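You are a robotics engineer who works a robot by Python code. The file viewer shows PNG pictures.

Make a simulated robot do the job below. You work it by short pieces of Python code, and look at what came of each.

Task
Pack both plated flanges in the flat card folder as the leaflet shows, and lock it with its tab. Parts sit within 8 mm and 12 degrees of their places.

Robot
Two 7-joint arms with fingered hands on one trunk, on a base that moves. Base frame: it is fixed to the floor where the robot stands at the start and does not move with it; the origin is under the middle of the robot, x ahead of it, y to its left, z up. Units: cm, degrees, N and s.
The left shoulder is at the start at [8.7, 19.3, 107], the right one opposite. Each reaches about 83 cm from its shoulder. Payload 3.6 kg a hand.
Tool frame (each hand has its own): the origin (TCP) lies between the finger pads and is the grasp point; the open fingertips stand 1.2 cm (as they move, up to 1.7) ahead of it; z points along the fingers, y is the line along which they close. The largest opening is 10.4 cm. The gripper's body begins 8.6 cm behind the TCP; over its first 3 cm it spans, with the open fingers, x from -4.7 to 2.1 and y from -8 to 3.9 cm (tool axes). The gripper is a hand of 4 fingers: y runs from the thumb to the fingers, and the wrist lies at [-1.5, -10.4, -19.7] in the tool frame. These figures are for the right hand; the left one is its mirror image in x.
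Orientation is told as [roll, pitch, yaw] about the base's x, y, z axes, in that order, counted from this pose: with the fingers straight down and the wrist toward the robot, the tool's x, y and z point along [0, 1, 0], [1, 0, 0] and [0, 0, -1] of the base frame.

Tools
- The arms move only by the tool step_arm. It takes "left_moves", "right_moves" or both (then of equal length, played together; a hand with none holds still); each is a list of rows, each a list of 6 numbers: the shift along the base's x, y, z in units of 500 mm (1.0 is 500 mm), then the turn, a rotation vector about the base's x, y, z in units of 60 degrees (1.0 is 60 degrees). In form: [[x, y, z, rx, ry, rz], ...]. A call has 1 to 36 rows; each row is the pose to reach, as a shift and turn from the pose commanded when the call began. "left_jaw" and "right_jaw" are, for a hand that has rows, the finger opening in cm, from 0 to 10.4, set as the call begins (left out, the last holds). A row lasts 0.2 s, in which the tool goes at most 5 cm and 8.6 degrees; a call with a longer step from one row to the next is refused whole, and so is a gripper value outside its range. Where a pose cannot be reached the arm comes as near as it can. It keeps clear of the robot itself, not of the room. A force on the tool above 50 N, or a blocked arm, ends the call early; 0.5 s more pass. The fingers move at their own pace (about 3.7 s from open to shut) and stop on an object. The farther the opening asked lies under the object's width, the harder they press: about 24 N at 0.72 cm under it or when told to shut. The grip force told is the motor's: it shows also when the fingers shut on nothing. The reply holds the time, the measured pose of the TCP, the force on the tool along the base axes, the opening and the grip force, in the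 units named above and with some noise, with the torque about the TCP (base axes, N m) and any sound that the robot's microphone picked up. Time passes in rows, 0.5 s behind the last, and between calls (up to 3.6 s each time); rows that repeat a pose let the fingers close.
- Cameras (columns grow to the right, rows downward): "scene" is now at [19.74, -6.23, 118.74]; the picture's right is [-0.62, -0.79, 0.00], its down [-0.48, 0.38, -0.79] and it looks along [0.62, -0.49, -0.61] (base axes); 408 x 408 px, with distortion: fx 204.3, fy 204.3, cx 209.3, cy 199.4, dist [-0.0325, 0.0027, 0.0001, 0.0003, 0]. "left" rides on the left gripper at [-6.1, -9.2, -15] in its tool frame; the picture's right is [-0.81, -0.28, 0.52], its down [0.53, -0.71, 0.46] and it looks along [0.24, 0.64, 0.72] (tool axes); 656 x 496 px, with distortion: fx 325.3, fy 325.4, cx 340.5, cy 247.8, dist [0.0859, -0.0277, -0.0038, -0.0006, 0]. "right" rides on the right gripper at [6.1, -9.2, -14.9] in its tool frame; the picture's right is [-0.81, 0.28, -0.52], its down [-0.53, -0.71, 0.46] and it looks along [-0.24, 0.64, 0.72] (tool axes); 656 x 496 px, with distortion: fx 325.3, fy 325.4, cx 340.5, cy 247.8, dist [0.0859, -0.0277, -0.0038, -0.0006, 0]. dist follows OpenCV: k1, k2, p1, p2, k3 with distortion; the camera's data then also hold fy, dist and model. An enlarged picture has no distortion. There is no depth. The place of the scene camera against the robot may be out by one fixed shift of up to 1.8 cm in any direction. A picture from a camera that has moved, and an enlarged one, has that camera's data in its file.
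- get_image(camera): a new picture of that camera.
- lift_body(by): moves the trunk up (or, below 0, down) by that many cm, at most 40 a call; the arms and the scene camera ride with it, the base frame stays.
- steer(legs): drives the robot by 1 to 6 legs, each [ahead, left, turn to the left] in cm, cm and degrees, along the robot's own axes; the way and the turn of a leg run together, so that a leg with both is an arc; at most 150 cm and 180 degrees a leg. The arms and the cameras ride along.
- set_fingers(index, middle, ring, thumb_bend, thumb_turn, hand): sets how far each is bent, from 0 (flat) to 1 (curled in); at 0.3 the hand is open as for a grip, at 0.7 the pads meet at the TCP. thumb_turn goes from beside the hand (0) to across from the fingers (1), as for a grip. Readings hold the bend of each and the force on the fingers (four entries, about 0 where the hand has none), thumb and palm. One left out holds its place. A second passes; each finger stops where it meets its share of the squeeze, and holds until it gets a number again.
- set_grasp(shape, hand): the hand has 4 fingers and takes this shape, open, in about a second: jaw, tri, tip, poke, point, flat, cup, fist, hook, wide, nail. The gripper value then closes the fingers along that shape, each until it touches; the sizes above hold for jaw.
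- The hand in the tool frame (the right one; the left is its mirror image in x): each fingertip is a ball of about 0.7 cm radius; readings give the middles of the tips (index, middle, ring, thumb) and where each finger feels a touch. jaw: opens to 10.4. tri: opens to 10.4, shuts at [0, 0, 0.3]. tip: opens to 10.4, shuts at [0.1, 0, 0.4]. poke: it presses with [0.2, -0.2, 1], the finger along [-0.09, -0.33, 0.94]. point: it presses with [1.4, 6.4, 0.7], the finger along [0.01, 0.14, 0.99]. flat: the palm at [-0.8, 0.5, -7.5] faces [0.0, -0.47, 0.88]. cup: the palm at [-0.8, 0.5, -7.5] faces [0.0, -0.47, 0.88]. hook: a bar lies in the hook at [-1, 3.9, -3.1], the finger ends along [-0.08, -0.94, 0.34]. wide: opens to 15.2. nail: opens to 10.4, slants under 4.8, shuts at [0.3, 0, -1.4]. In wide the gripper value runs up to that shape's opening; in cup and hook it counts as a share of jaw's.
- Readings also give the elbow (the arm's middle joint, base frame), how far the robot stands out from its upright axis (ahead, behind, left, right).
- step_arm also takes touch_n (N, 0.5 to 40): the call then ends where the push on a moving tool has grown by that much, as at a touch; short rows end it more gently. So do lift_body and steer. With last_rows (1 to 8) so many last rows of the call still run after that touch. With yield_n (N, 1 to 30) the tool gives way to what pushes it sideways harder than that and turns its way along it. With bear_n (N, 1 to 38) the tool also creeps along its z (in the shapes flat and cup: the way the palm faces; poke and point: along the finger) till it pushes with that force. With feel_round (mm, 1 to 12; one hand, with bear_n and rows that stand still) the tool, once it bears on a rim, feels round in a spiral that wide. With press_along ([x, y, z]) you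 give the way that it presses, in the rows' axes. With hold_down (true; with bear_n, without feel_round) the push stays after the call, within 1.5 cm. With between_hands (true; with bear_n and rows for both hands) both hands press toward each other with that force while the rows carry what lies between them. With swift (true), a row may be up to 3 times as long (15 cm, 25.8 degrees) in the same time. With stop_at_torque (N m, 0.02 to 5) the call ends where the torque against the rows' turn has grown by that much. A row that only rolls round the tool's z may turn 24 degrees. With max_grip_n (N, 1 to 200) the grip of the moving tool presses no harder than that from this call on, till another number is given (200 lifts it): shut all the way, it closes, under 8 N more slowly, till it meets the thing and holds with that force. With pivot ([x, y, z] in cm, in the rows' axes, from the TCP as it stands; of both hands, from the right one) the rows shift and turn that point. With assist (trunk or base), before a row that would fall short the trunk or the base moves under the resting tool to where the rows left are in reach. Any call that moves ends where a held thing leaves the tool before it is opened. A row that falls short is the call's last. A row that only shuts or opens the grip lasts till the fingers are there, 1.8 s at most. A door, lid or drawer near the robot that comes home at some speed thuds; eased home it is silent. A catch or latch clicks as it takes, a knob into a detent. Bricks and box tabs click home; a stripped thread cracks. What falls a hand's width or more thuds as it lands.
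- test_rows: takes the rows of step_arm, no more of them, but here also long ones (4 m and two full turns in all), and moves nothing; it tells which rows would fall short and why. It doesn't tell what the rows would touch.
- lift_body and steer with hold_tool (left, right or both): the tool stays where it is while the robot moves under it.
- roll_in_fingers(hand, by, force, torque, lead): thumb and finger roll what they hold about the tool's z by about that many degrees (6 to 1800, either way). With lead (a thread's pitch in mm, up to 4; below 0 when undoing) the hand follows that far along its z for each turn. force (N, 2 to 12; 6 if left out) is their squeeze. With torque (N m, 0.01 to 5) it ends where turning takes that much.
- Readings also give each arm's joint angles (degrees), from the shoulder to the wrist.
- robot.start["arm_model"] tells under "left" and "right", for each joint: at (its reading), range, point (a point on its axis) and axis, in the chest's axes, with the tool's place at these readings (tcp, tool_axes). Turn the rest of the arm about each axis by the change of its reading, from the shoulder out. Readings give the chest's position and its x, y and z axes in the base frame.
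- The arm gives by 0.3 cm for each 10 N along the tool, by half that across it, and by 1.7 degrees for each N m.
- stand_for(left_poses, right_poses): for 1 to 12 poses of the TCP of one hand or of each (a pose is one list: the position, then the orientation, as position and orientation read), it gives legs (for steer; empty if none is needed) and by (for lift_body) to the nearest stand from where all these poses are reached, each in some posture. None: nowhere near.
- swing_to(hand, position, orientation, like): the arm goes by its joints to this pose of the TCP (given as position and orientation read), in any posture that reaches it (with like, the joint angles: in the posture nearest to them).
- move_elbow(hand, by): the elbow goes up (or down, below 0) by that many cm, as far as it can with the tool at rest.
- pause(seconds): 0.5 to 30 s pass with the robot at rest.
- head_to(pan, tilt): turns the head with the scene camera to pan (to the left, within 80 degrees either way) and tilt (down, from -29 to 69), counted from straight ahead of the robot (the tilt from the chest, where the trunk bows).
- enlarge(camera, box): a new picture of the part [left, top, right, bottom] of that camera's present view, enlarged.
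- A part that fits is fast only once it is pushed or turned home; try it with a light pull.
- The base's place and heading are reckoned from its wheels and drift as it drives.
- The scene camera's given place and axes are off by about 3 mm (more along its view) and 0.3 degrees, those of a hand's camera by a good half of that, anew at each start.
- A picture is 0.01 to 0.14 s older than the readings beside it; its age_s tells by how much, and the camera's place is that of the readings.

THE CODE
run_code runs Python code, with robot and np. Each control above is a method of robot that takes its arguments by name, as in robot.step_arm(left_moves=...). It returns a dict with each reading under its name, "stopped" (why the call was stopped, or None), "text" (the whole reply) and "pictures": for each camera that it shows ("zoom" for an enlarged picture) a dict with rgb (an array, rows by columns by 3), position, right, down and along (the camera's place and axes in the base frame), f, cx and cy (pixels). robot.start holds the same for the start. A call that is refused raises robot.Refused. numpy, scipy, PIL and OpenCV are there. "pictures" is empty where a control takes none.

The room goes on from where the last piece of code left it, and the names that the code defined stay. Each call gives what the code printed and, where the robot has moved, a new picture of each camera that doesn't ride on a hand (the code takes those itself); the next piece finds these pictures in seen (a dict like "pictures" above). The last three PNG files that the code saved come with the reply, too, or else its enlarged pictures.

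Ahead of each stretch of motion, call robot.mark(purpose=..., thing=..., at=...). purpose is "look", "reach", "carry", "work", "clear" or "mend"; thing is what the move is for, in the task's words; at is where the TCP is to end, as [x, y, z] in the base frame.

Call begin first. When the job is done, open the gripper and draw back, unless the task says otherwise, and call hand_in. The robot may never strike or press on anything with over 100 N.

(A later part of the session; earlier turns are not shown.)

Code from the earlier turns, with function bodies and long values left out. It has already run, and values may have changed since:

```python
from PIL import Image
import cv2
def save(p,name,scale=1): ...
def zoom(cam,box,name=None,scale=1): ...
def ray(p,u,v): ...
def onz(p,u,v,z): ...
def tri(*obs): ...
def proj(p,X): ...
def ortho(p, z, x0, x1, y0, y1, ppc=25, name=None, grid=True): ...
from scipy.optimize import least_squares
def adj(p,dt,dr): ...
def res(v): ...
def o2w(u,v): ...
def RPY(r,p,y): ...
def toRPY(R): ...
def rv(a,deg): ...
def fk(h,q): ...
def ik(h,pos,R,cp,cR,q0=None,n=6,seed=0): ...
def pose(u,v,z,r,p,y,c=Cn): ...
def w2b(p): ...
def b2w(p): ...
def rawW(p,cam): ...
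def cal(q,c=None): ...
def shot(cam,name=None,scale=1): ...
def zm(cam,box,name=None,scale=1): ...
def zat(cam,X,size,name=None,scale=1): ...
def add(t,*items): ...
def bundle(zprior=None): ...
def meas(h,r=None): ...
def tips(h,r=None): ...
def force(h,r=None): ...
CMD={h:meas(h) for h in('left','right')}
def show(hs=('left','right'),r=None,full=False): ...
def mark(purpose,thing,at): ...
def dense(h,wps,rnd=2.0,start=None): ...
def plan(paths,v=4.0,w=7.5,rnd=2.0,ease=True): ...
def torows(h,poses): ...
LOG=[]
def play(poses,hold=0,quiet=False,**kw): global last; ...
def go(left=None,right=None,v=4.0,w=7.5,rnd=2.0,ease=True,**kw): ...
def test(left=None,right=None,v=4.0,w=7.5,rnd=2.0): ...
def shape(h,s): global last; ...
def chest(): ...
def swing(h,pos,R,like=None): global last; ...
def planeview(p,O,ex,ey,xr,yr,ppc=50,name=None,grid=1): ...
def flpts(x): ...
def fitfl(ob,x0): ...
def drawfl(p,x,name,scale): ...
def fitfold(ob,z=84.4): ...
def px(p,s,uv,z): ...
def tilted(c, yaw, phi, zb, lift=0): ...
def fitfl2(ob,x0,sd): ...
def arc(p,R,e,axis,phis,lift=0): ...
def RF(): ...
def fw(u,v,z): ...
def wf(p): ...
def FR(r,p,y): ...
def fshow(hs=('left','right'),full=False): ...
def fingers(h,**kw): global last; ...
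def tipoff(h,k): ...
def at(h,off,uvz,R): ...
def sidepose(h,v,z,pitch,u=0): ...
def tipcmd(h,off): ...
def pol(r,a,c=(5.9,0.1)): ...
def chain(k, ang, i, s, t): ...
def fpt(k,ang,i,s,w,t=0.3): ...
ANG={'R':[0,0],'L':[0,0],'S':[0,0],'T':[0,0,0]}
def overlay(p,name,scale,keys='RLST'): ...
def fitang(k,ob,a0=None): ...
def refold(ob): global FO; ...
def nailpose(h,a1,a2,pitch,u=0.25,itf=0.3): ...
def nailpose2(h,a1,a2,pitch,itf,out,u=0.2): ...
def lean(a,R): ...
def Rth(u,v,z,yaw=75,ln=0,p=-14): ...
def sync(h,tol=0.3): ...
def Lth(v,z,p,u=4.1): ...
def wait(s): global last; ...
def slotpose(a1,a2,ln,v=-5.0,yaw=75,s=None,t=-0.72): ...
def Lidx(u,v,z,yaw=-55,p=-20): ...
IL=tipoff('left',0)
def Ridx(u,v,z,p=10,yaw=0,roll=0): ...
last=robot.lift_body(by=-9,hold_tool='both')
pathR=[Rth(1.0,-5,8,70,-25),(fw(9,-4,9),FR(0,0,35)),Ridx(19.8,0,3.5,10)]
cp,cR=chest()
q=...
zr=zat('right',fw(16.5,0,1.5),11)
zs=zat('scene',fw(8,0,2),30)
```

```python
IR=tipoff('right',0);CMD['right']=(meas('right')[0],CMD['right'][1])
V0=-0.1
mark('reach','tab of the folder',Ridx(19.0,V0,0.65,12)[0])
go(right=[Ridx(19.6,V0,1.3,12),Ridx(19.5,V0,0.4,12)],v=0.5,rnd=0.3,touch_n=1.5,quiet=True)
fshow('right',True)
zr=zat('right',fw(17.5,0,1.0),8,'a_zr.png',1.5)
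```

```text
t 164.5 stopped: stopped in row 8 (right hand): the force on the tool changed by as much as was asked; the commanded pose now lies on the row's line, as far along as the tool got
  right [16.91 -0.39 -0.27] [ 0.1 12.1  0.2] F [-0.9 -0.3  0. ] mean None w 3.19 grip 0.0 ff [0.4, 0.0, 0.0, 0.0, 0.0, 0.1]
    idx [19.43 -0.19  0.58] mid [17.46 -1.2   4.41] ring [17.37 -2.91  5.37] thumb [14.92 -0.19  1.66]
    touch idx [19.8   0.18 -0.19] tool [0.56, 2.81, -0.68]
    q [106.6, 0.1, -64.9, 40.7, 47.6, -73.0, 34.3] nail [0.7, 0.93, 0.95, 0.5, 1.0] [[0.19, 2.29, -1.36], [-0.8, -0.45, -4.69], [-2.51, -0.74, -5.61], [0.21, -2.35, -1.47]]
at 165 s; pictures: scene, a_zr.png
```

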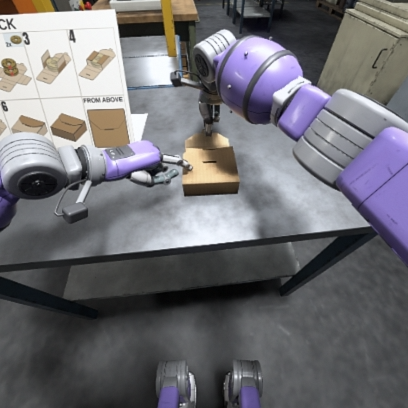

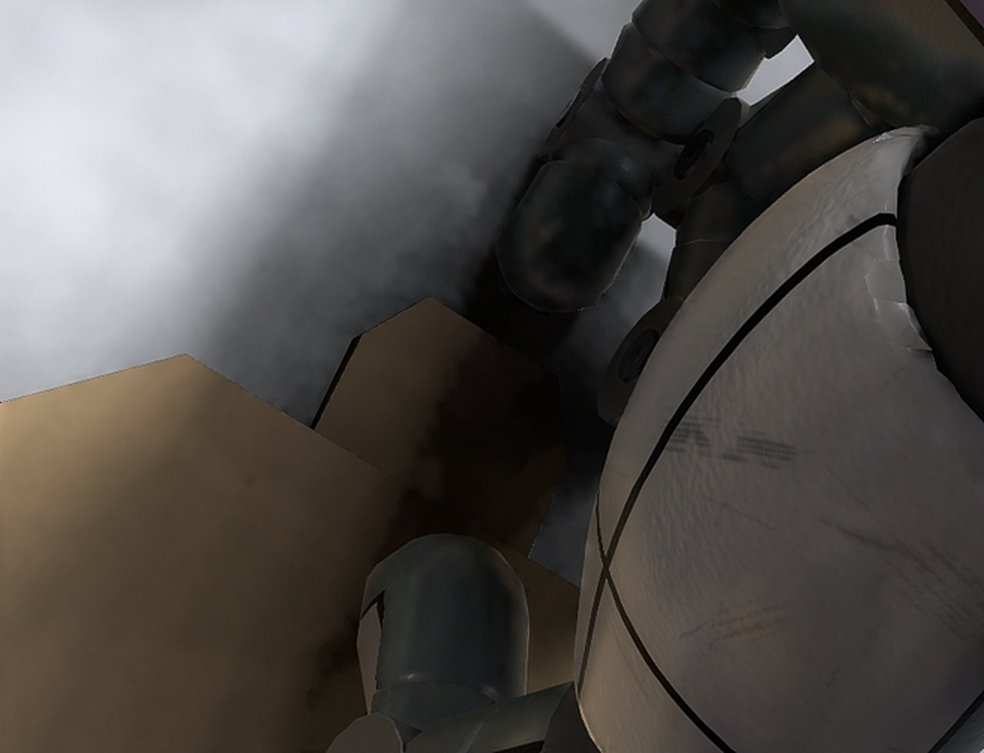

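```python
def ray(p,s,uv):
    u=(uv[0]+.5)/s-.5;v=(uv[1]+.5)/s-.5
    return p['position'],p['along']+p['right']*(u-p['cx'])/p['f']+p['down']*(v-p['cy'])/p['f']
def onv(p,s,uv,v):
    o,d=ray(p,s,uv);o=wf(o);d=RF().T@d
    return o+d*(v-o[1])/d[1]
def bright(p,name,scale,g=0.5):
    im=(255*(p['rgb']/255.)**g).astype(np.uint8)
    Image.fromarray(cv2.resize(im,None,fx=scale,fy=scale,interpolation=cv2.INTER_CUBIC)).save(name)
bright(zr,'a_zr.png',1.5,0.45)
print((proj(zr,tips('right')[0])+.5)*1.5-.5)
for uv,v in(((577,103),0.65),((716,160),-0.85),((646,132),-0.1),((560,250),-0.19)): print(onv(zr,1.5,uv,v))
zl=zat('left',fw(17,0,2),14);bright(zl,'a_zl.png',1.5,0.7)
```

```text
[[553.59 248.  ]]
[20.52  0.65  1.7 ]
[20.48 -0.85  2.39]
[20.49 -0.1   2.05]
[19.34 -0.19  0.81]
at 165 s; pictures: a_zr.png, a_zl.png
```

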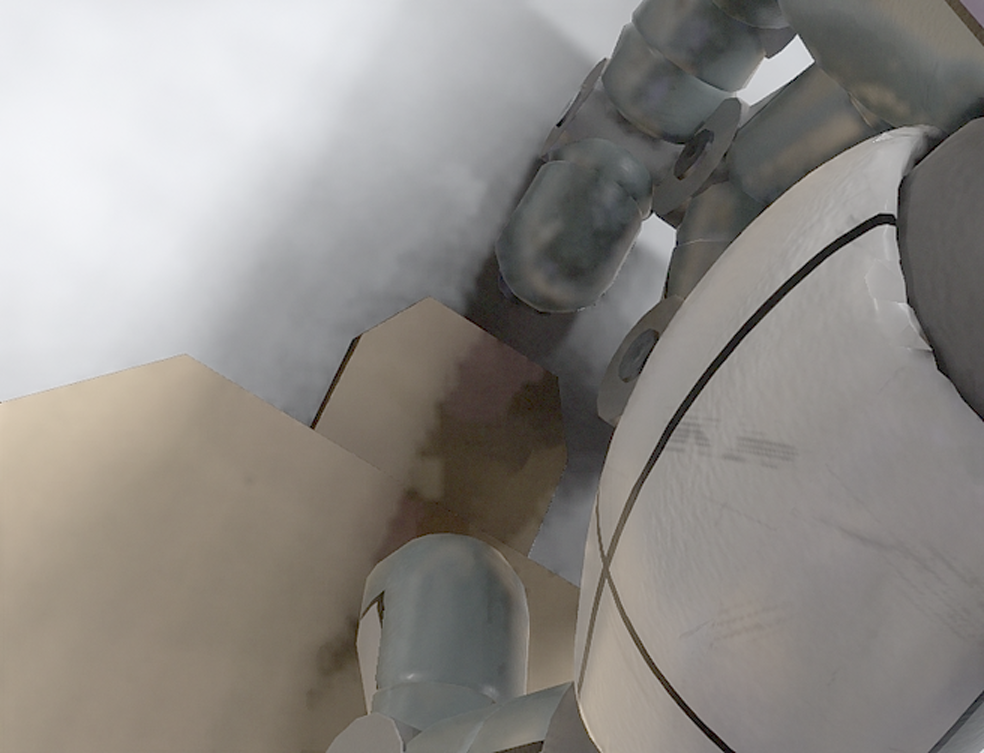

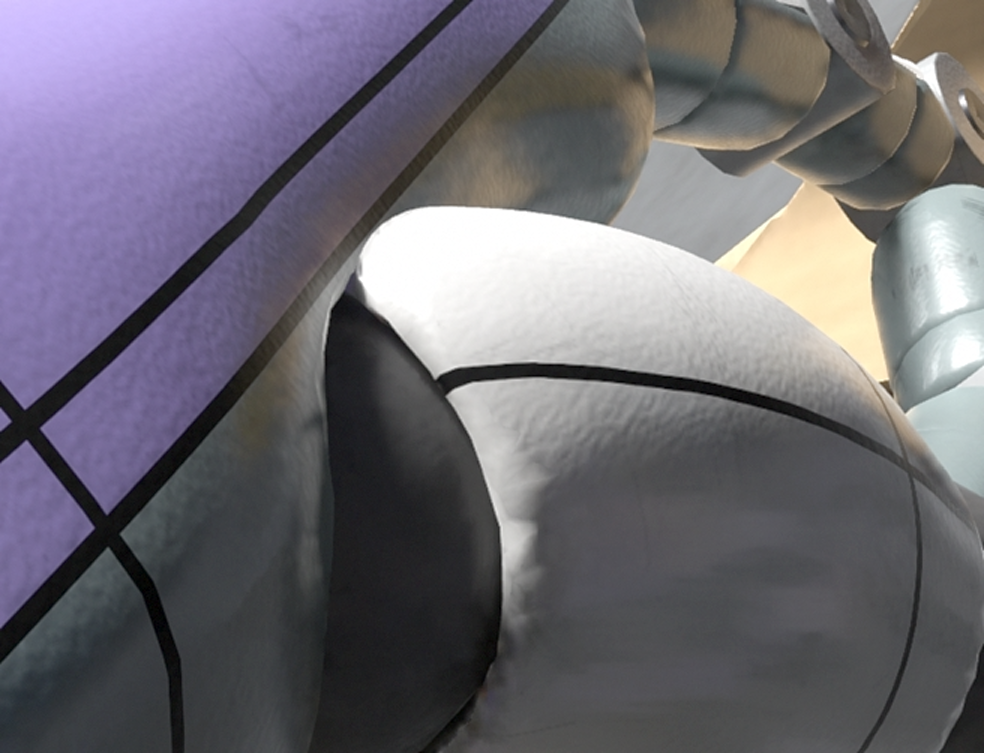

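```python
print(wf(tipcmd('right',IR)))
mark('work','tab of the folder',Ridx(18.6,V0,0.56,12)[0])
go(right=[Ridx(18.45,V0,0.55,12)],v=0.2,touch_n=5,quiet=True)
fshow('right',True);print(wf(tipcmd('right',IR)))
zr=zat('right',fw(17.5,0,1.0),8);bright(zr,'a_zr.png',1.5,0.45)
```

```text
[-32.51   2.48 -83.51]
t 166.5 stopped: stopped in row 7 (right hand): the force on the tool changed by as much as was asked; the commanded pose now lies on the row's line, as far along as the tool got
  right [16.13 -0.41 -0.14] [ 0.  12.1  0.2] F [ 4.5 -0.2  0.2] mean None w 3.4 grip 0.1 ff [4.1, 0.1, 0.0, 0.0, 0.1, 0.1]
    idx [18.83 -0.15  0.56] mid [16.68 -1.21  4.54] ring [16.59 -2.92  5.5 ] thumb [14.05 -0.23  1.78]
    touch idx [18.38 -0.76  0.09] tool [-0.36, 2.15, -0.7]
    q [105.6, 2.2, -65.1, 46.2, 47.0, -74.9, 36.7] nail [0.67, 0.93, 0.95, 0.49, 1.0] [[0.25, 2.49, -1.25], [-0.8, -0.45, -4.69], [-2.51, -0.74, -5.61], [0.19, -2.44, -1.44]]
[-33.37   2.51 -83.41]
at 167 s; pictures: scene, a_zr.png
```

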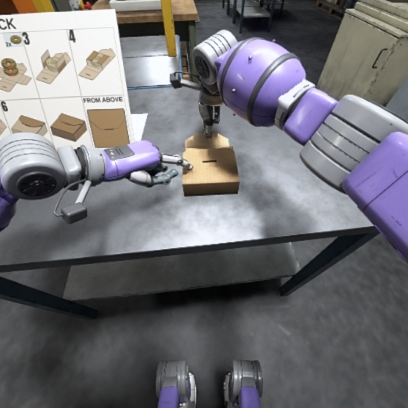

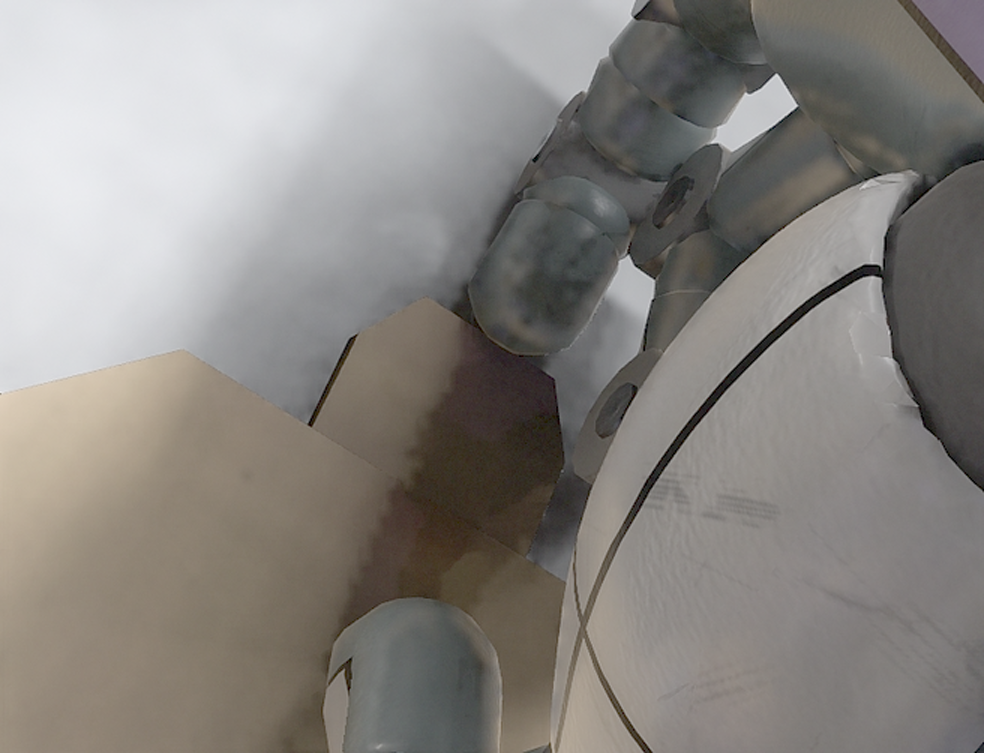

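```python
def tabarc(a,r=1.75,p=12):
    return Ridx(16.25+r*np.cos(np.radians(a))+0.55,V0,0.05+r*np.sin(np.radians(a))+0.55,p)
print(wf(CMD['right'][0]+CMD['right'][1]@IR))
mark('work','tab of the folder',tabarc(140)[0])
play({'right':[tabarc(a,r) for a,r in((4,1.72),(12,1.7),(22,1.7),(33,1.72),(44,1.74),(55,1.75))]},quiet=True)
fshow(full=False)
zr=zat('right',fw(17,0,1.0),8);bright(zr,'a_zr.png',1.5,0.45)
```

```text
[18.58 -0.22  0.69]
t 168.2 stopped: None
  left [-4.11 10.01  2.61] [ -0.1 -21.4 -55. ] F [-0.5 -0.1  2.1] mean None w 0.01 grip 0.0 ff [2.2, 0.0, 0.0, 0.1, 0.0, 0.0]
    idx [-1.82  4.4   4.91] mid [-4.92 12.9   7.75] ring [-3.84 14.03  8.13] thumb [-4.41  7.4   6.23]
    touch idx [-1.92  4.35  4.38] tool [-1.45, 6.13, 0.5]
  right [15.32 -0.35  1.24] [ 0.1 11.8  0. ] F [ 3.2 -0.4  3.7] mean None w 2.93 grip 0.0 ff [4.4, 0.0, 0.0, 0.1, 0.0, 0.0]
    idx [17.45 -0.05  2.49] mid [15.84 -1.16  5.92] ring [15.75 -2.87  6.88] thumb [13.23 -0.16  3.15]
    touch idx [16.78  0.31  1.99] tool [0.66, 1.27, -1.03]
at 169 s; pictures: scene, a_zr.png
```

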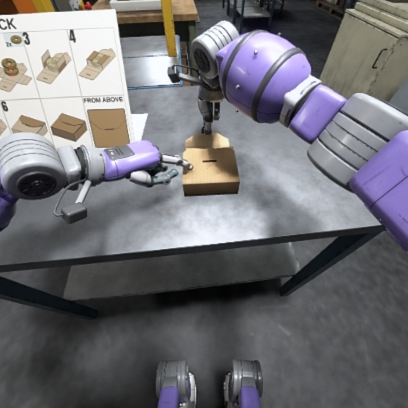

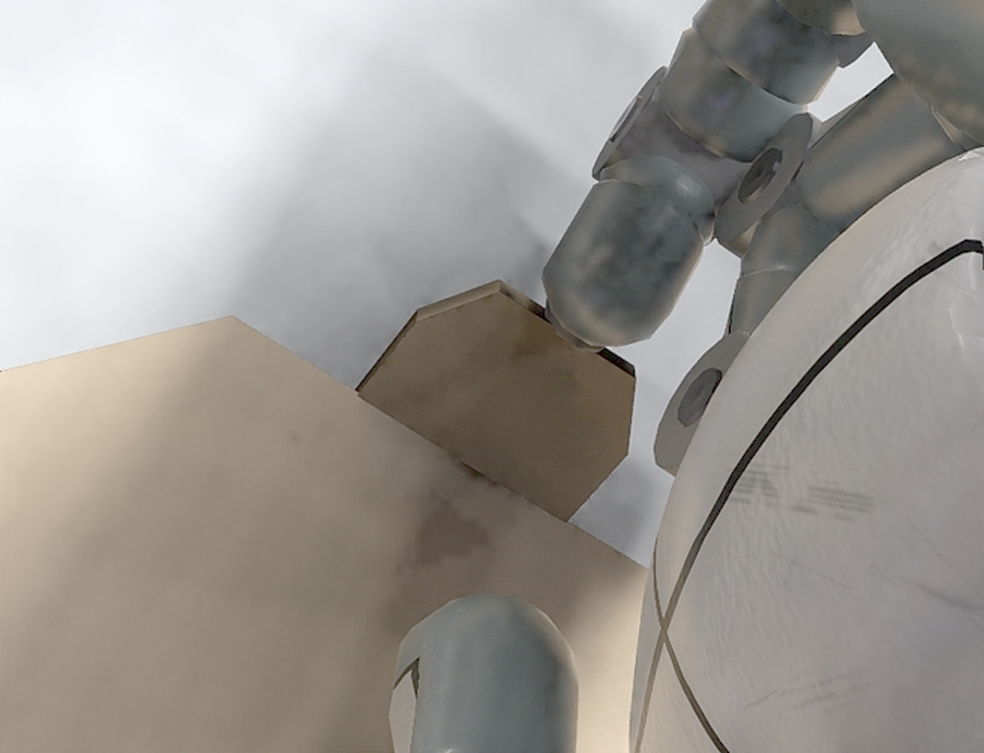

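```python
def reanchor(h):
    p,R=meas(h);Ft=R.T@force(h);CMD[h]=(p-R@(Ft*[.015,.015,.03]),R)
reanchor('left');print(wf(CMD['left'][0]+CMD['left'][1]@IL))
mark('work','tab of the folder',Ridx(19.3,V0,1.7,12)[0])
rows=[Ridx(u,V0,z,12) for u,z in((17.5,2.08),(17.2,2.2),(17.15,2.6),(17.5,3.0),(18.3,3.0),(19.0,2.5),(19.3,1.9),(19.3,1.7))]
pL,RL=CMD['left']
play({'right':rows,'left':[(pL+[0,0,-0.35*min(1,(i+1)/4)],RL) for i in range(len(rows))]},quiet=True)
fshow(full=True)
zr=zat('right',fw(17,0,1.0),8);bright(zr,'a_zr.png',1.5,0.45)
```

```text
[-1.97  4.38  4.86]
t 171.3 stopped: None
  left [-4.05  9.87  2.3 ] [ -0.1 -21.6 -55.2] F [-0.6  0.9  4.5] mean None w 9.63 grip 0.0 ff [3.9, 0.0, 0.0, 0.0, 0.1, 0.0]
    idx [-1.79  4.26  4.62] mid [-4.86 12.78  7.43] ring [-3.78 13.91  7.81] thumb [-4.36  7.27  5.93]
    touch idx [-1.93  4.27  4.17] tool [-1.45, 6.09, 0.4]
    q [71.3, 62.5, -53.7, 126.1, 61.3, -35.5, 6.8] point [0.29, 1.0, 1.0, 0.98, 0.88] [[-1.34, 6.34, 0.02], [0.99, -0.76, -5.82], [2.52, -0.91, -6.29], [-1.74, 3.15, -2.65]]
  right [16.79 -0.21  0.77] [ 0.1 12.1  0.1] F [-0.8  0.5  0.2] mean None w 3.09 grip 0.1 ff [0.0, 0.1, 0.0, 0.0, 0.0, 0.1]
    idx [19.33 -0.08  1.67] mid [17.34 -1.02  5.45] ring [17.25 -2.73  6.41] thumb [14.71 -0.03  2.69]
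    q [107.0, 0.3, -63.9, 42.1, 47.1, -74.7, 34.6] nail [0.7, 0.93, 0.95, 0.5, 1.0] [[0.13, 2.29, -1.41], [-0.8, -0.45, -4.69], [-2.51, -0.74, -5.61], [0.19, -2.44, -1.44]]
at 171 s; pictures: scene, a_zr.png
```

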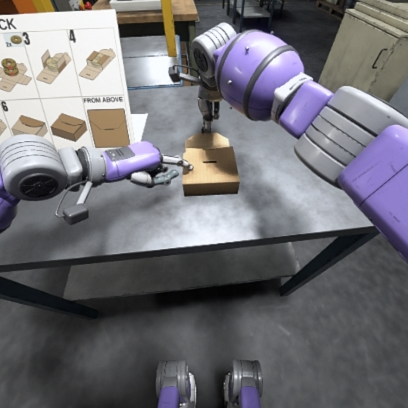

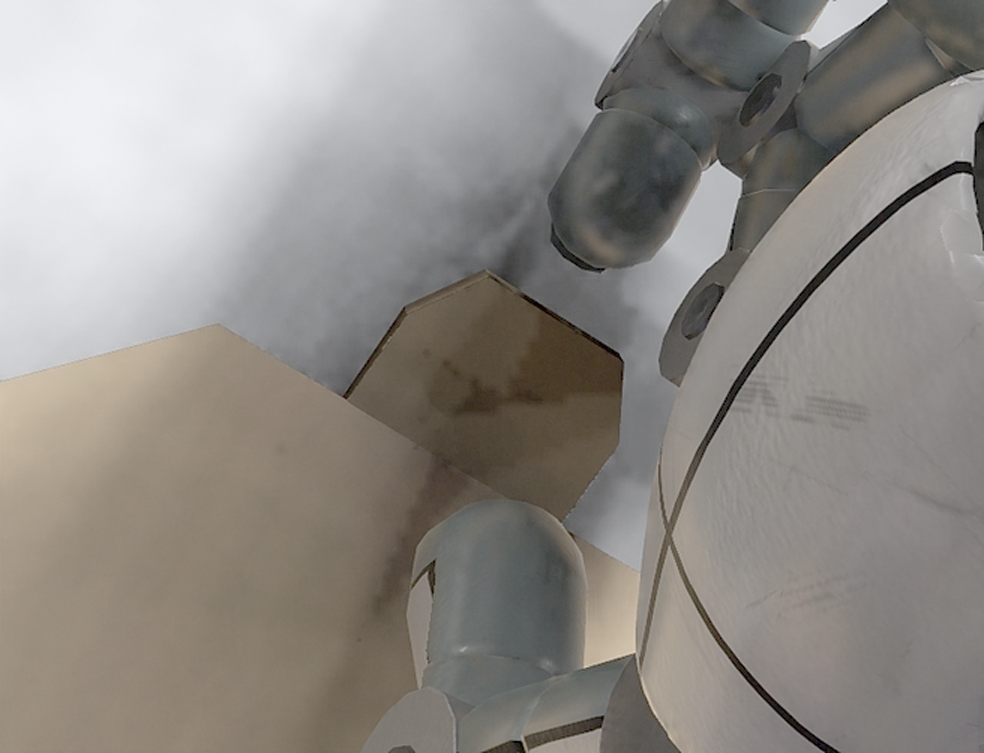

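```python
def fitT(ob,free=(2,),shift=True,a0=None):
    a0=np.array(ANG['T'] if a0 is None else a0,float)
    def f(x):
        a=a0.copy();a[list(free)]=x[:len(free)];d=RF()@np.r_[x[len(free):],0] if shift else np.zeros(3)
        return np.concatenate([(proj(p,fpt('T',a,*m)+d)[0]-(np.array(uv)+.5)/s+.5)*s for p,s,m,uv in ob])
    s=least_squares(f,np.r_[a0[list(free)],[0,0] if shift else []])
    a=a0.copy();a[list(free)]=s.x[:len(free)];ANG['T']=list(a)
    print('ang',a.round(1),'shift',s.x[len(free):].round(2),'res',s.fun.round(0));return a
ANG['T']=[0,0,50]
fitT([(zr,1.5,(1,16.3,3.0,.3),(218,324)),(zr,1.5,(2,17.6,1.4,.3),(408,313)),(zr,1.5,(2,18.35,.9,.3),(487,276)),(zr,1.5,(2,18.35,-.9,.3),(622,363)),(zr,1.5,(2,17.6,-1.4,.3),(618,445))])
print(wf(zr['position']))
overlay(zr,'a_zr.png',1.5,'T')
zs=zat('scene',fw(16,0,1.5),16);bright(zs,'a_zs.png',2,0.5)
```

```text
ang [ 0.   0.  36.9] shift [-0.11 -0.23] res [-4.  2. -0. -1.  0.  3.  2.  0.  2. -4.]
[10.94  5.69 17.35]
at 171 s; pictures: a_zr.png, a_zs.png
```

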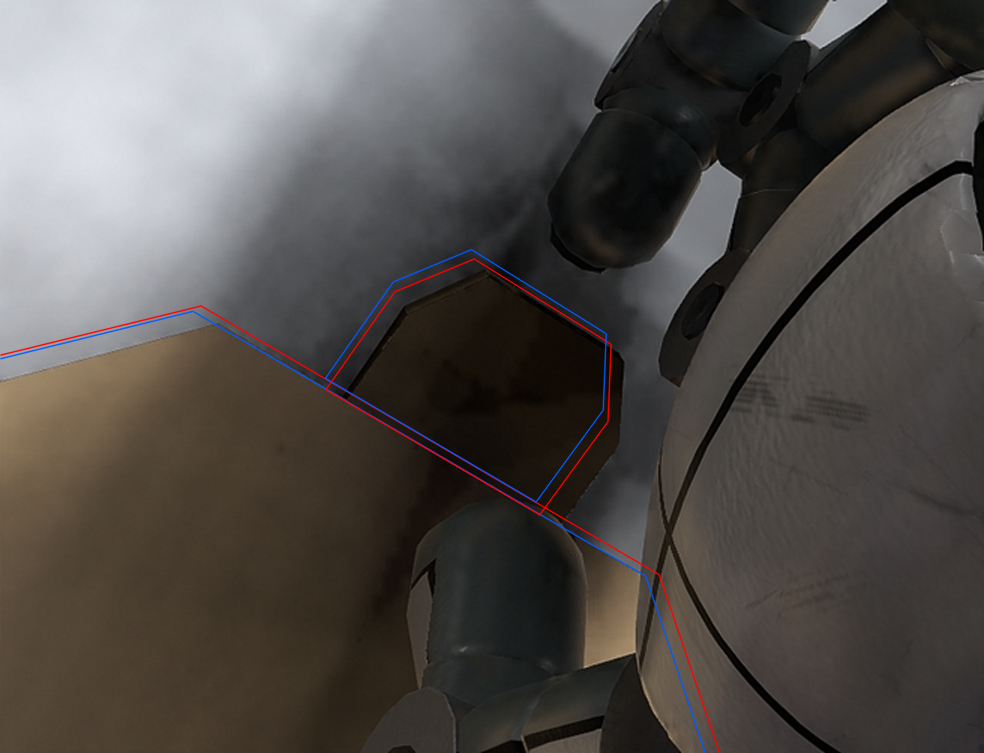

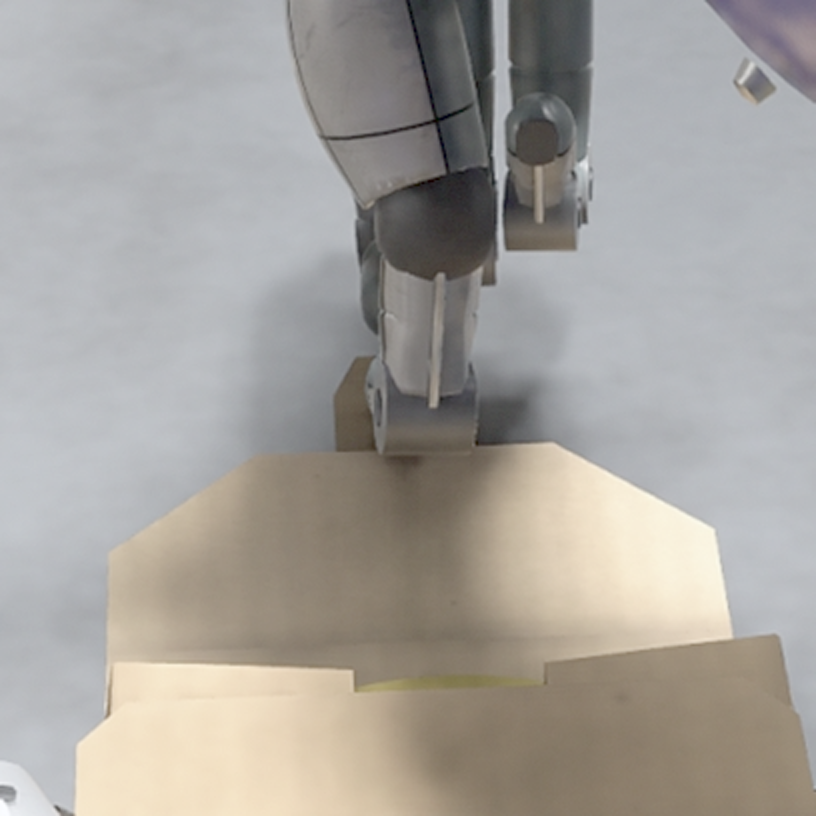

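```python
V0=-0.2
mark('work','tab of the folder',Ridx(15.65,V0,1.75,12)[0])
rows=[Ridx(u,V0,z,12) for u,z in((19.05,1.3),(18.65,1.08),(18.25,1.28),(17.85,1.52),(17.4,1.66),(16.9,1.75),(16.4,1.82),(15.95,1.82),(15.65,1.75))]
play({'right':rows},quiet=True)
fshow(full=False)
zr=zat('right',fw(16,0,1.0),8);bright(zr,'a_zr.png',1.5,0.45)
zs=zat('scene',fw(16,0,1.5),16);bright(zs,'a_zs.png',2,0.5)
```

```text
t 173.6 stopped: None
  left [-4.08  9.87  2.32] [ -0.1 -21.7 -55.2] F [-0.7  0.2  3.7] mean None w 9.63 grip 0.0 ff [3.9, 0.1, 0.0, 0.0, 0.0, 0.1]
    idx [-1.81  4.26  4.65] mid [-4.89 12.79  7.44] ring [-3.81 13.92  7.82] thumb [-4.39  7.28  5.95]
    touch idx [-1.86  4.3   4.1 ] tool [-1.36, 6.08, 0.51]
  right [13.17 -0.49  0.83] [ 0.1 12.1  0.1] F [ 1.3 -0.1  1.3] mean None w 3.12 grip 0.0 ff [1.6, 0.1, 0.0, 0.0, 0.0, 0.1]
    idx [15.69 -0.27  1.73] mid [13.71 -1.29  5.51] ring [13.63 -3.01  6.47] thumb [11.09 -0.3   2.75]
    touch idx [15.07  0.18  1.17] tool [0.66, 1.79, -0.73]
at 174 s; pictures: scene, a_zr.png, a_zs.png
```

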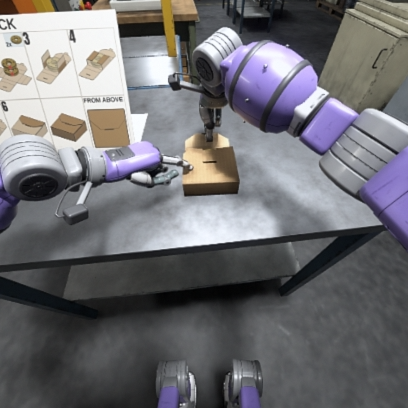

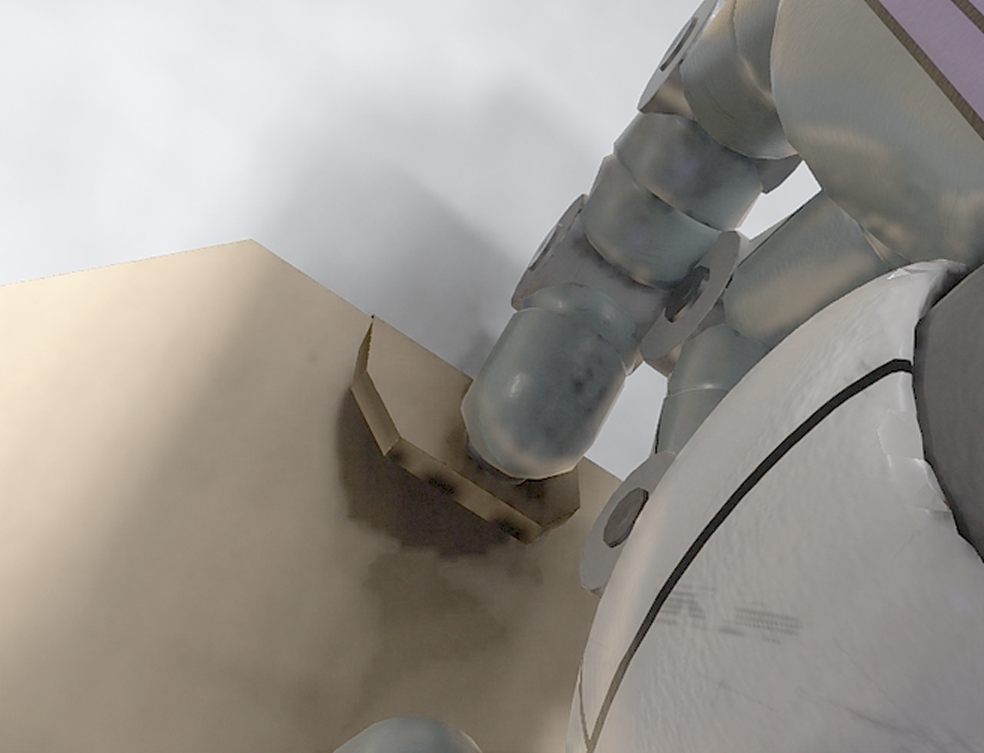

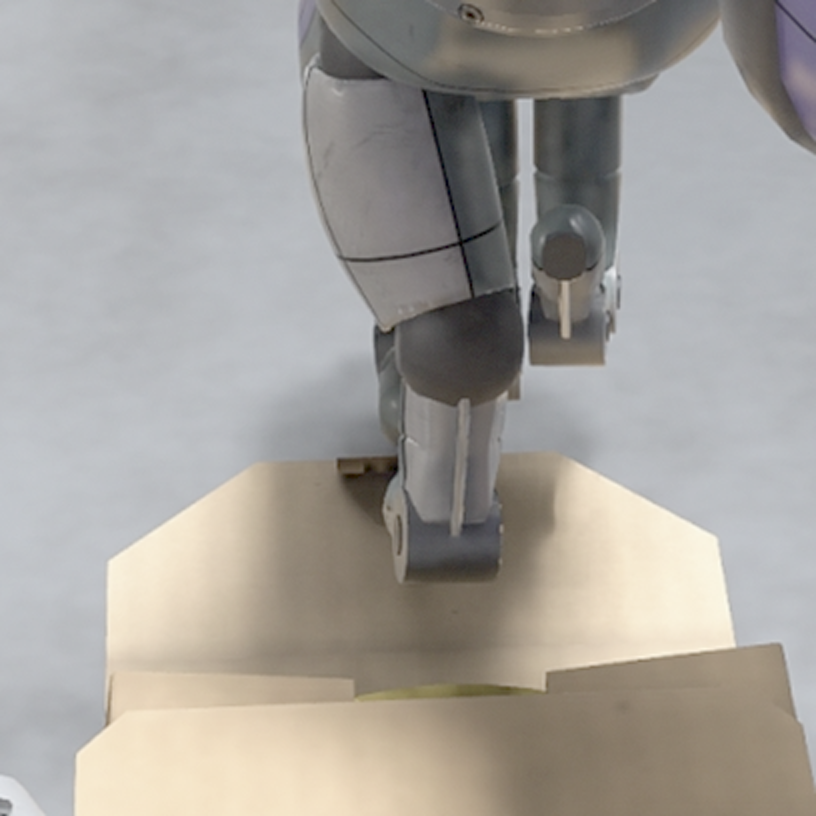

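```python
ANG['T']=[0,0,135]
fitT([(zr,1.5,(1,16.3,3.0,.3),(251,239)),(zr,1.5,(2,17.6,1.4,.3),(351,387)),(zr,1.5,(2,17.6,1.4,0),(366,369)),(zr,1.5,(2,18.35,.9,.3),(384,457)),(zr,1.5,(2,18.35,.9,0),(400,438)),(zr,1.5,(2,18.35,-.9,.3),(528,545)),(zr,1.5,(2,18.35,-.9,0),(543,527))])
```

```text
ang [  0.    0.  144.4] shift [-0.08 -0.1 ] res [ 1. -2. -1.  4.  0.  2. -0. -1.  1. -2. -1.  0.  1. -1.]
at 174 s; pictures: none, as the robot has not moved
```

```python
V1=2.12
mark('reach','tab flap of the folder',Ridx(17.25,V1,0.6,12)[0])
rows=[Ridx(u,v,z,12) for u,v,z in((15.95,V0,1.85),(16.55,V0,1.9),(17.25,0.0,1.7),(17.65,0.8,1.35),(17.6,1.7,0.95),(17.4,V1,0.7),(17.25,V1,0.6))]
play({'right':rows},quiet=True)
fshow(full=False)
zr=zat('right',fw(16,0.8,1.0),9);bright(zr,'a_zr.png',1.5,0.45)
zs=zat('scene',fw(16,0,1.5),16);bright(zs,'a_zs.png',2,0.5)
```

```text
t 175.6 stopped: None
  left [-4.08  9.87  2.33] [ -0.1 -21.7 -55.2] F [0.2 1.2 3.7] mean None w 0.0 grip 0.0 ff [3.8, 0.0, 0.1, 0.0, 0.0, 0.1]
    idx [-1.81  4.26  4.66] mid [-4.89 12.79  7.45] ring [-3.81 13.92  7.83] thumb [-4.39  7.28  5.96]
    touch idx [-1.98  4.28  4.15] tool [-1.47, 6.05, 0.45]
  right [14.77  2.03  0.02] [ 0.2 11.8  0.4] F [ 1.7 -0.6  4.5] mean None w 3.18 grip 0.1 ff [0.0, 4.9, 0.1, 0.0, 0.0, 0.1]
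    idx [17.29  2.29  0.9 ] mid [15.42  1.05  4.82] ring [15.21 -0.49  5.65] thumb [12.68  2.2   1.93]
    touch mid [16.85  0.75  1.97] tool [-1.29, 1.62, -2.33]
at 176 s; pictures: scene, a_zr.png, a_zs.png
```

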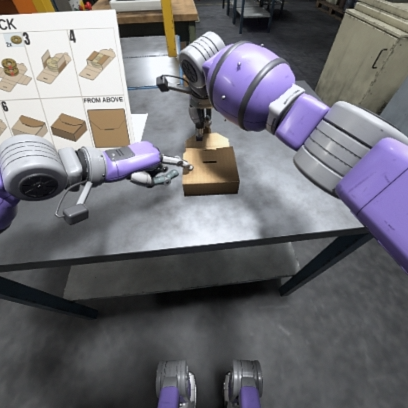

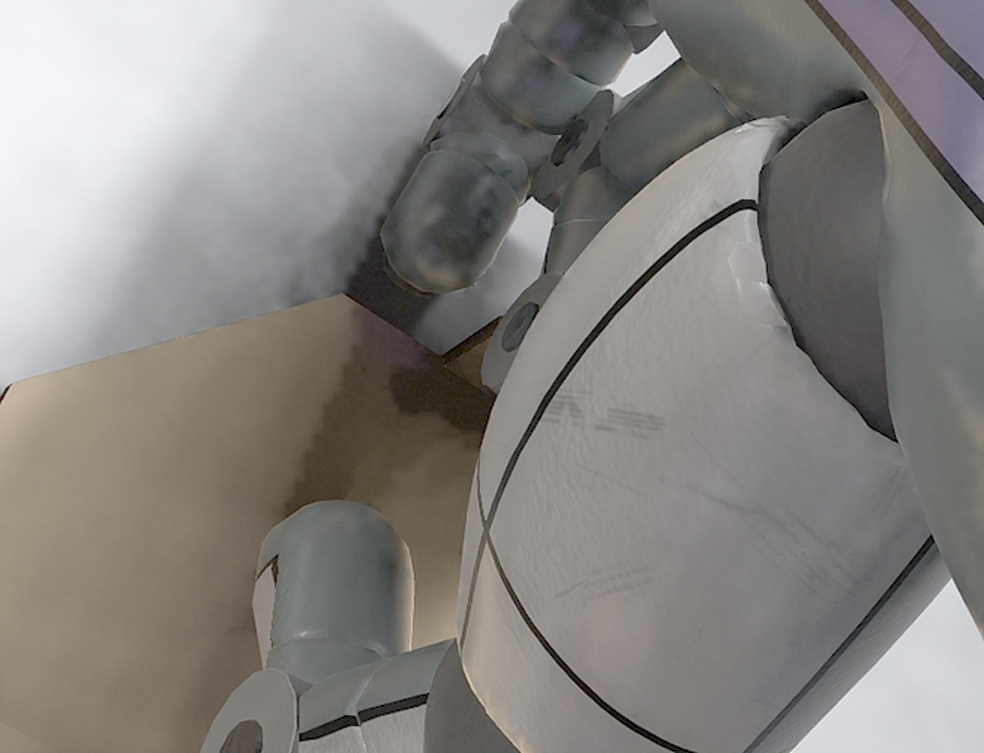

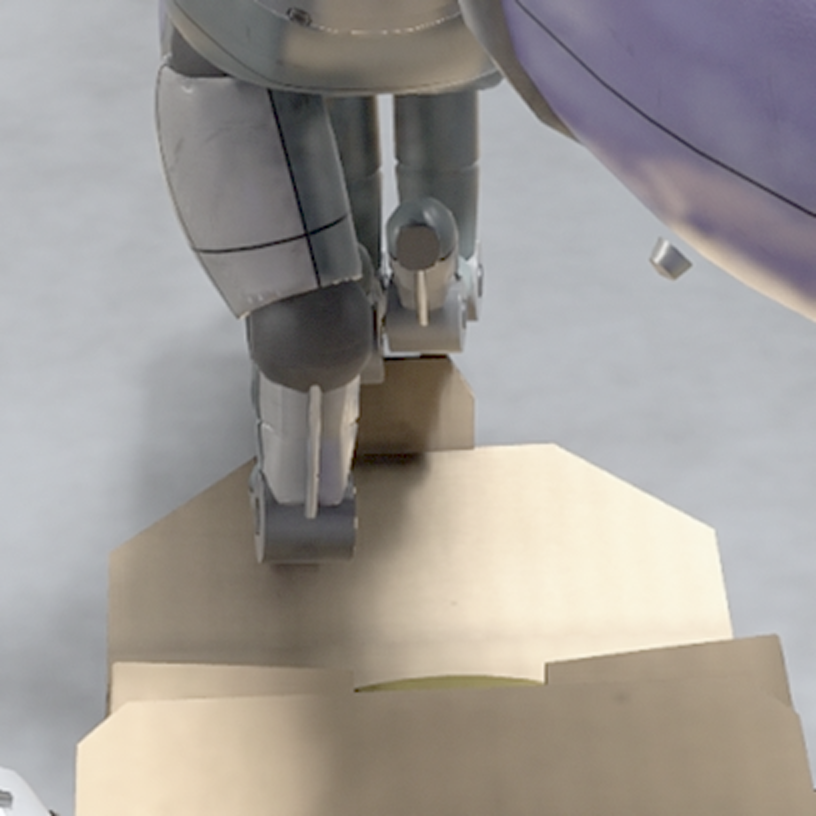

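```python
ANG['T']=[0,0,72]
fitT([(zs,2,(1,16.3,-3.0,.3),(554,444)),(zs,2,(1,13.4,-6.0,.3),(713,529)),(zs,2,(1,13.4,6.0,.3),(109,552)),(zs,2,(2,17.6,-1.4,.3),(473,400)),(zs,2,(2,18.35,-.9,.3),(449,359))])
zr=zat('right',fw(16.3,1.4,1.0),4);bright(zr,'a_zr.png',1.5,0.4)
zs2=zat('scene',fw(16.3,0,1.5),7);bright(zs2,'a_zs.png',2,0.45)
print(wf(zs['position']))
```

```text
ang [ 0.   0.  81.4] shift [-0.12 -0.04] res [-1.  0.  3. -1. -2.  2.  1. -4. -1.  2.]
[-33.69   2.01  36.28]
at 176 s; pictures: a_zr.png, a_zs.png
```

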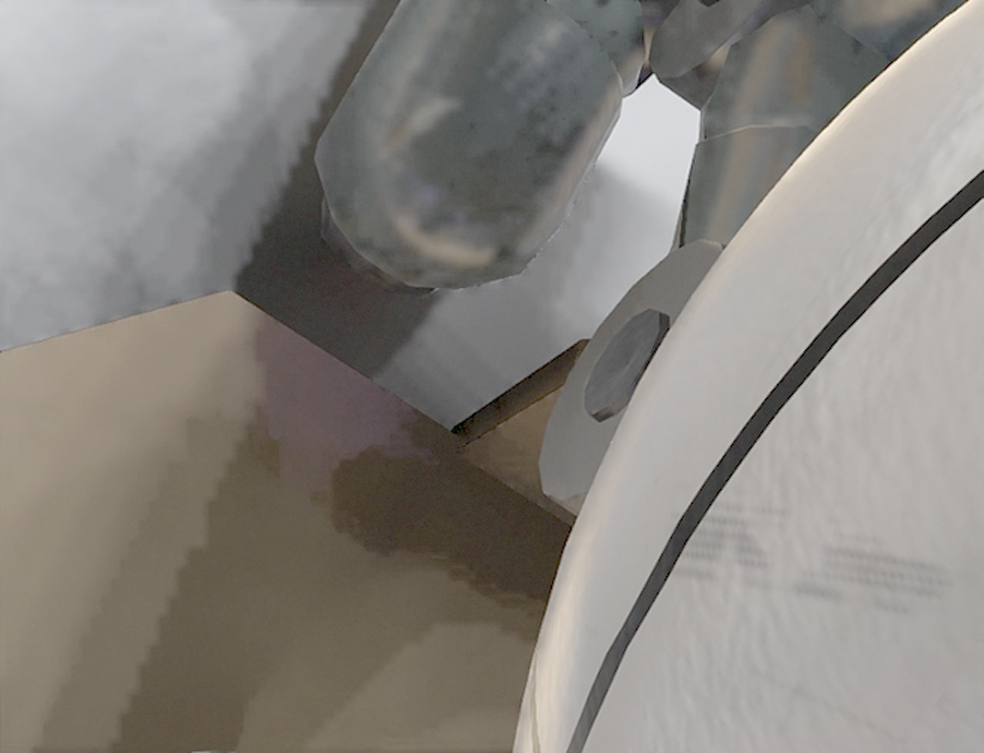

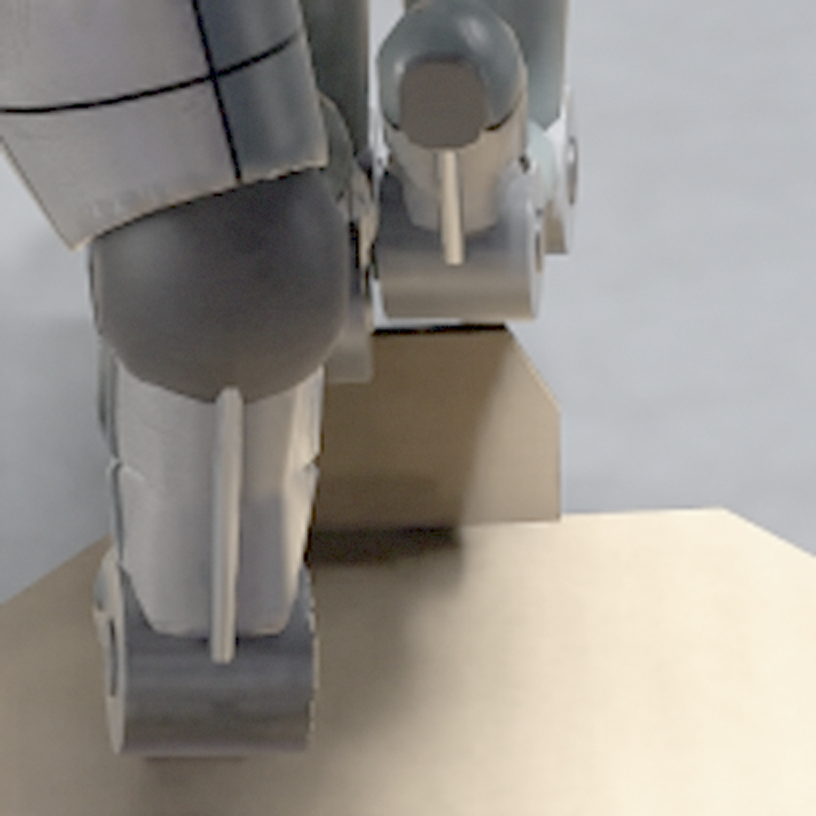

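```python
mark('mend','tab of the folder',Ridx(17.9,V0,1.55,12)[0])
rows=[Ridx(u,v,z,12) for u,v,z in((17.27,V1,1.0),(17.5,1.9,1.45),(17.9,1.3,1.6),(18.0,0.4,1.6),(17.9,V0,1.55))]
play({'right':rows},quiet=True)
fshow(full=False)
zr=zat('right',fw(16.5,0,1.0),8);bright(zr,'a_zr.png',1.5,0.45)
```

```text
t 177.4 stopped: None
  left [-4.06  9.86  2.33] [ -0.1 -21.7 -55. ] F [-0.3 -0.2  3.3] mean None w 0.0 grip 0.1 ff [3.9, 0.0, 0.1, 0.0, 0.0, 0.1]
    idx [-1.88  4.36  4.64] mid [-4.88 12.78  7.45] ring [-3.81 13.91  7.83] thumb [-4.37  7.27  5.96]
    touch idx [-1.82  4.23  4.16] tool [-1.39, 6.16, 0.48]
  right [15.48 -0.41  0.59] [ 0.2 12.1  0.1] F [-0.2  0.2  0.3] mean None w 3.18 grip 0.1 ff [0.0, 0.0, 0.0, 0.1, 0.0, 0.0]
    idx [18.   -0.17  1.45] mid [16.13 -1.36  5.19] ring [15.94 -2.94  6.22] thumb [13.4  -0.23  2.51]
at 177 s; pictures: scene, a_zr.png
```

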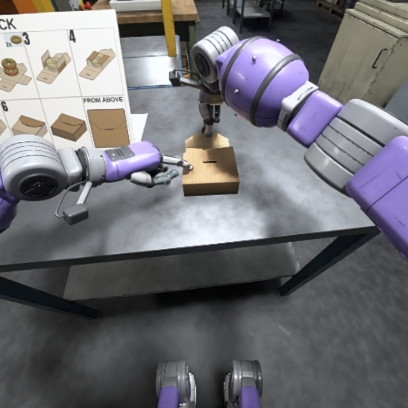

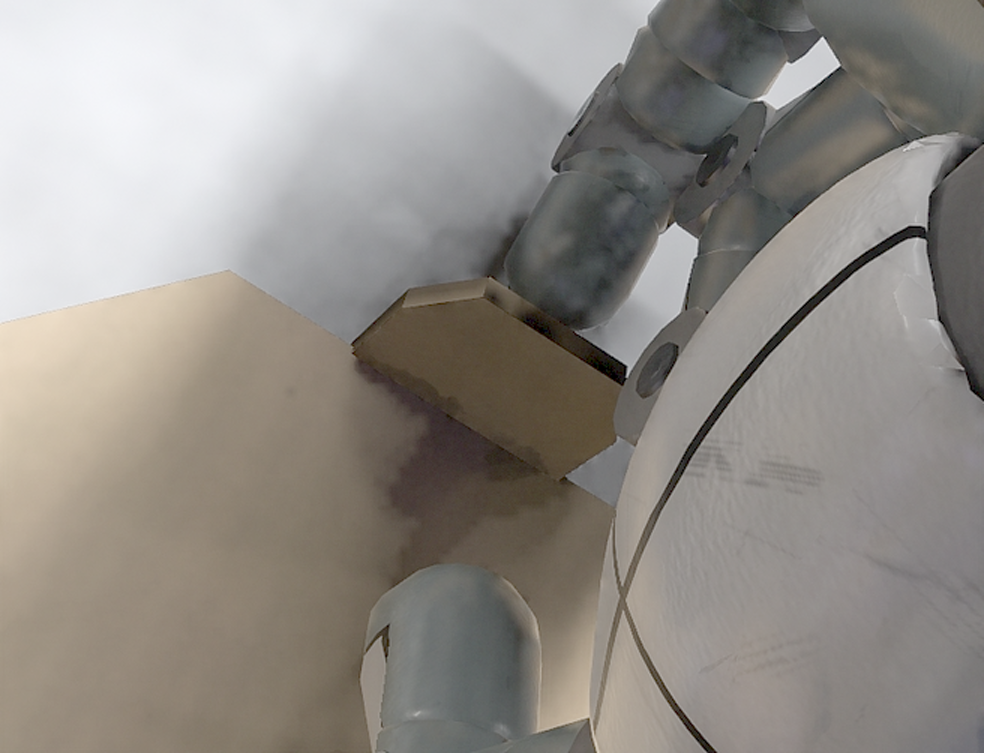

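```python
ANG['T']=[0,0,75]
fitT([(zr,1.5,(1,16.3,3.0,.3),(229,270)),(zr,1.5,(2,17.6,1.4,.3),(405,307)),(zr,1.5,(2,17.6,1.4,0),(409,289)),(zr,1.5,(2,18.35,.9,.3),(485,295)),(zr,1.5,(2,18.35,.9,0),(489,277)),(zr,1.5,(2,18.35,-.9,.3),(623,385)),(zr,1.5,(2,18.35,-.9,0),(627,365))])
```

```text
ang [ 0.   0.  72.1] shift [-0.09 -0.04] res [-3.  2. -1. -1.  2. -4. -2.  2.  1. -1.  1.  2.  2.  0.]
at 177 s; pictures: none, as the robot has not moved
```

```python
mark('work','tab of the folder',Ridx(15.3,V0,0.9,7)[0])
rows=[Ridx(u,V0,z,p) for u,z,p in((17.6,1.62,12),(17.0,1.75,12),(16.3,1.85,11),(15.7,1.75,10),(15.4,1.45,8.5),(15.28,1.12,7.5),(15.25,0.88,7))]
play({'right':rows},quiet=True)
fshow(full=False)
zr=zat('right',fw(15.5,0,0.5),8);bright(zr,'a_zr.png',1.5,0.45)
zs2=zat('scene',fw(15.3,0,1),8);bright(zs2,'a_zs.png',2,0.45)
```

```text
t 179.2 stopped: None
  left [-4.09  9.84  2.32] [ -0.1 -21.7 -55.2] F [0.7 0.6 2.8] mean None w 9.62 grip 0.1 ff [3.7, 0.0, 0.0, 0.0, 0.0, 0.0]
    idx [-1.89  4.23  4.71] mid [-4.9  12.76  7.44] ring [-3.82 13.89  7.82] thumb [-4.4   7.25  5.95]
    touch idx [-1.85  4.24  4.1 ] tool [-1.36, 6.12, 0.52]
  right [12.99 -0.41 -0.03] [0.1 7.1 0.1] F [1.7 0.6 4.1] mean None w 3.22 grip 0.1 ff [4.0, 0.1, 0.0, 0.0, 0.0, 0.1]
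    idx [15.42 -0.17  1.05] mid [13.24 -1.35  4.61] ring [12.95 -2.93  5.62] thumb [10.74 -0.23  1.7 ]
    touch idx [14.97  0.15  0.46] tool [0.56, 1.91, -0.73]
at 179 s; pictures: scene, a_zr.png, a_zs.png
```

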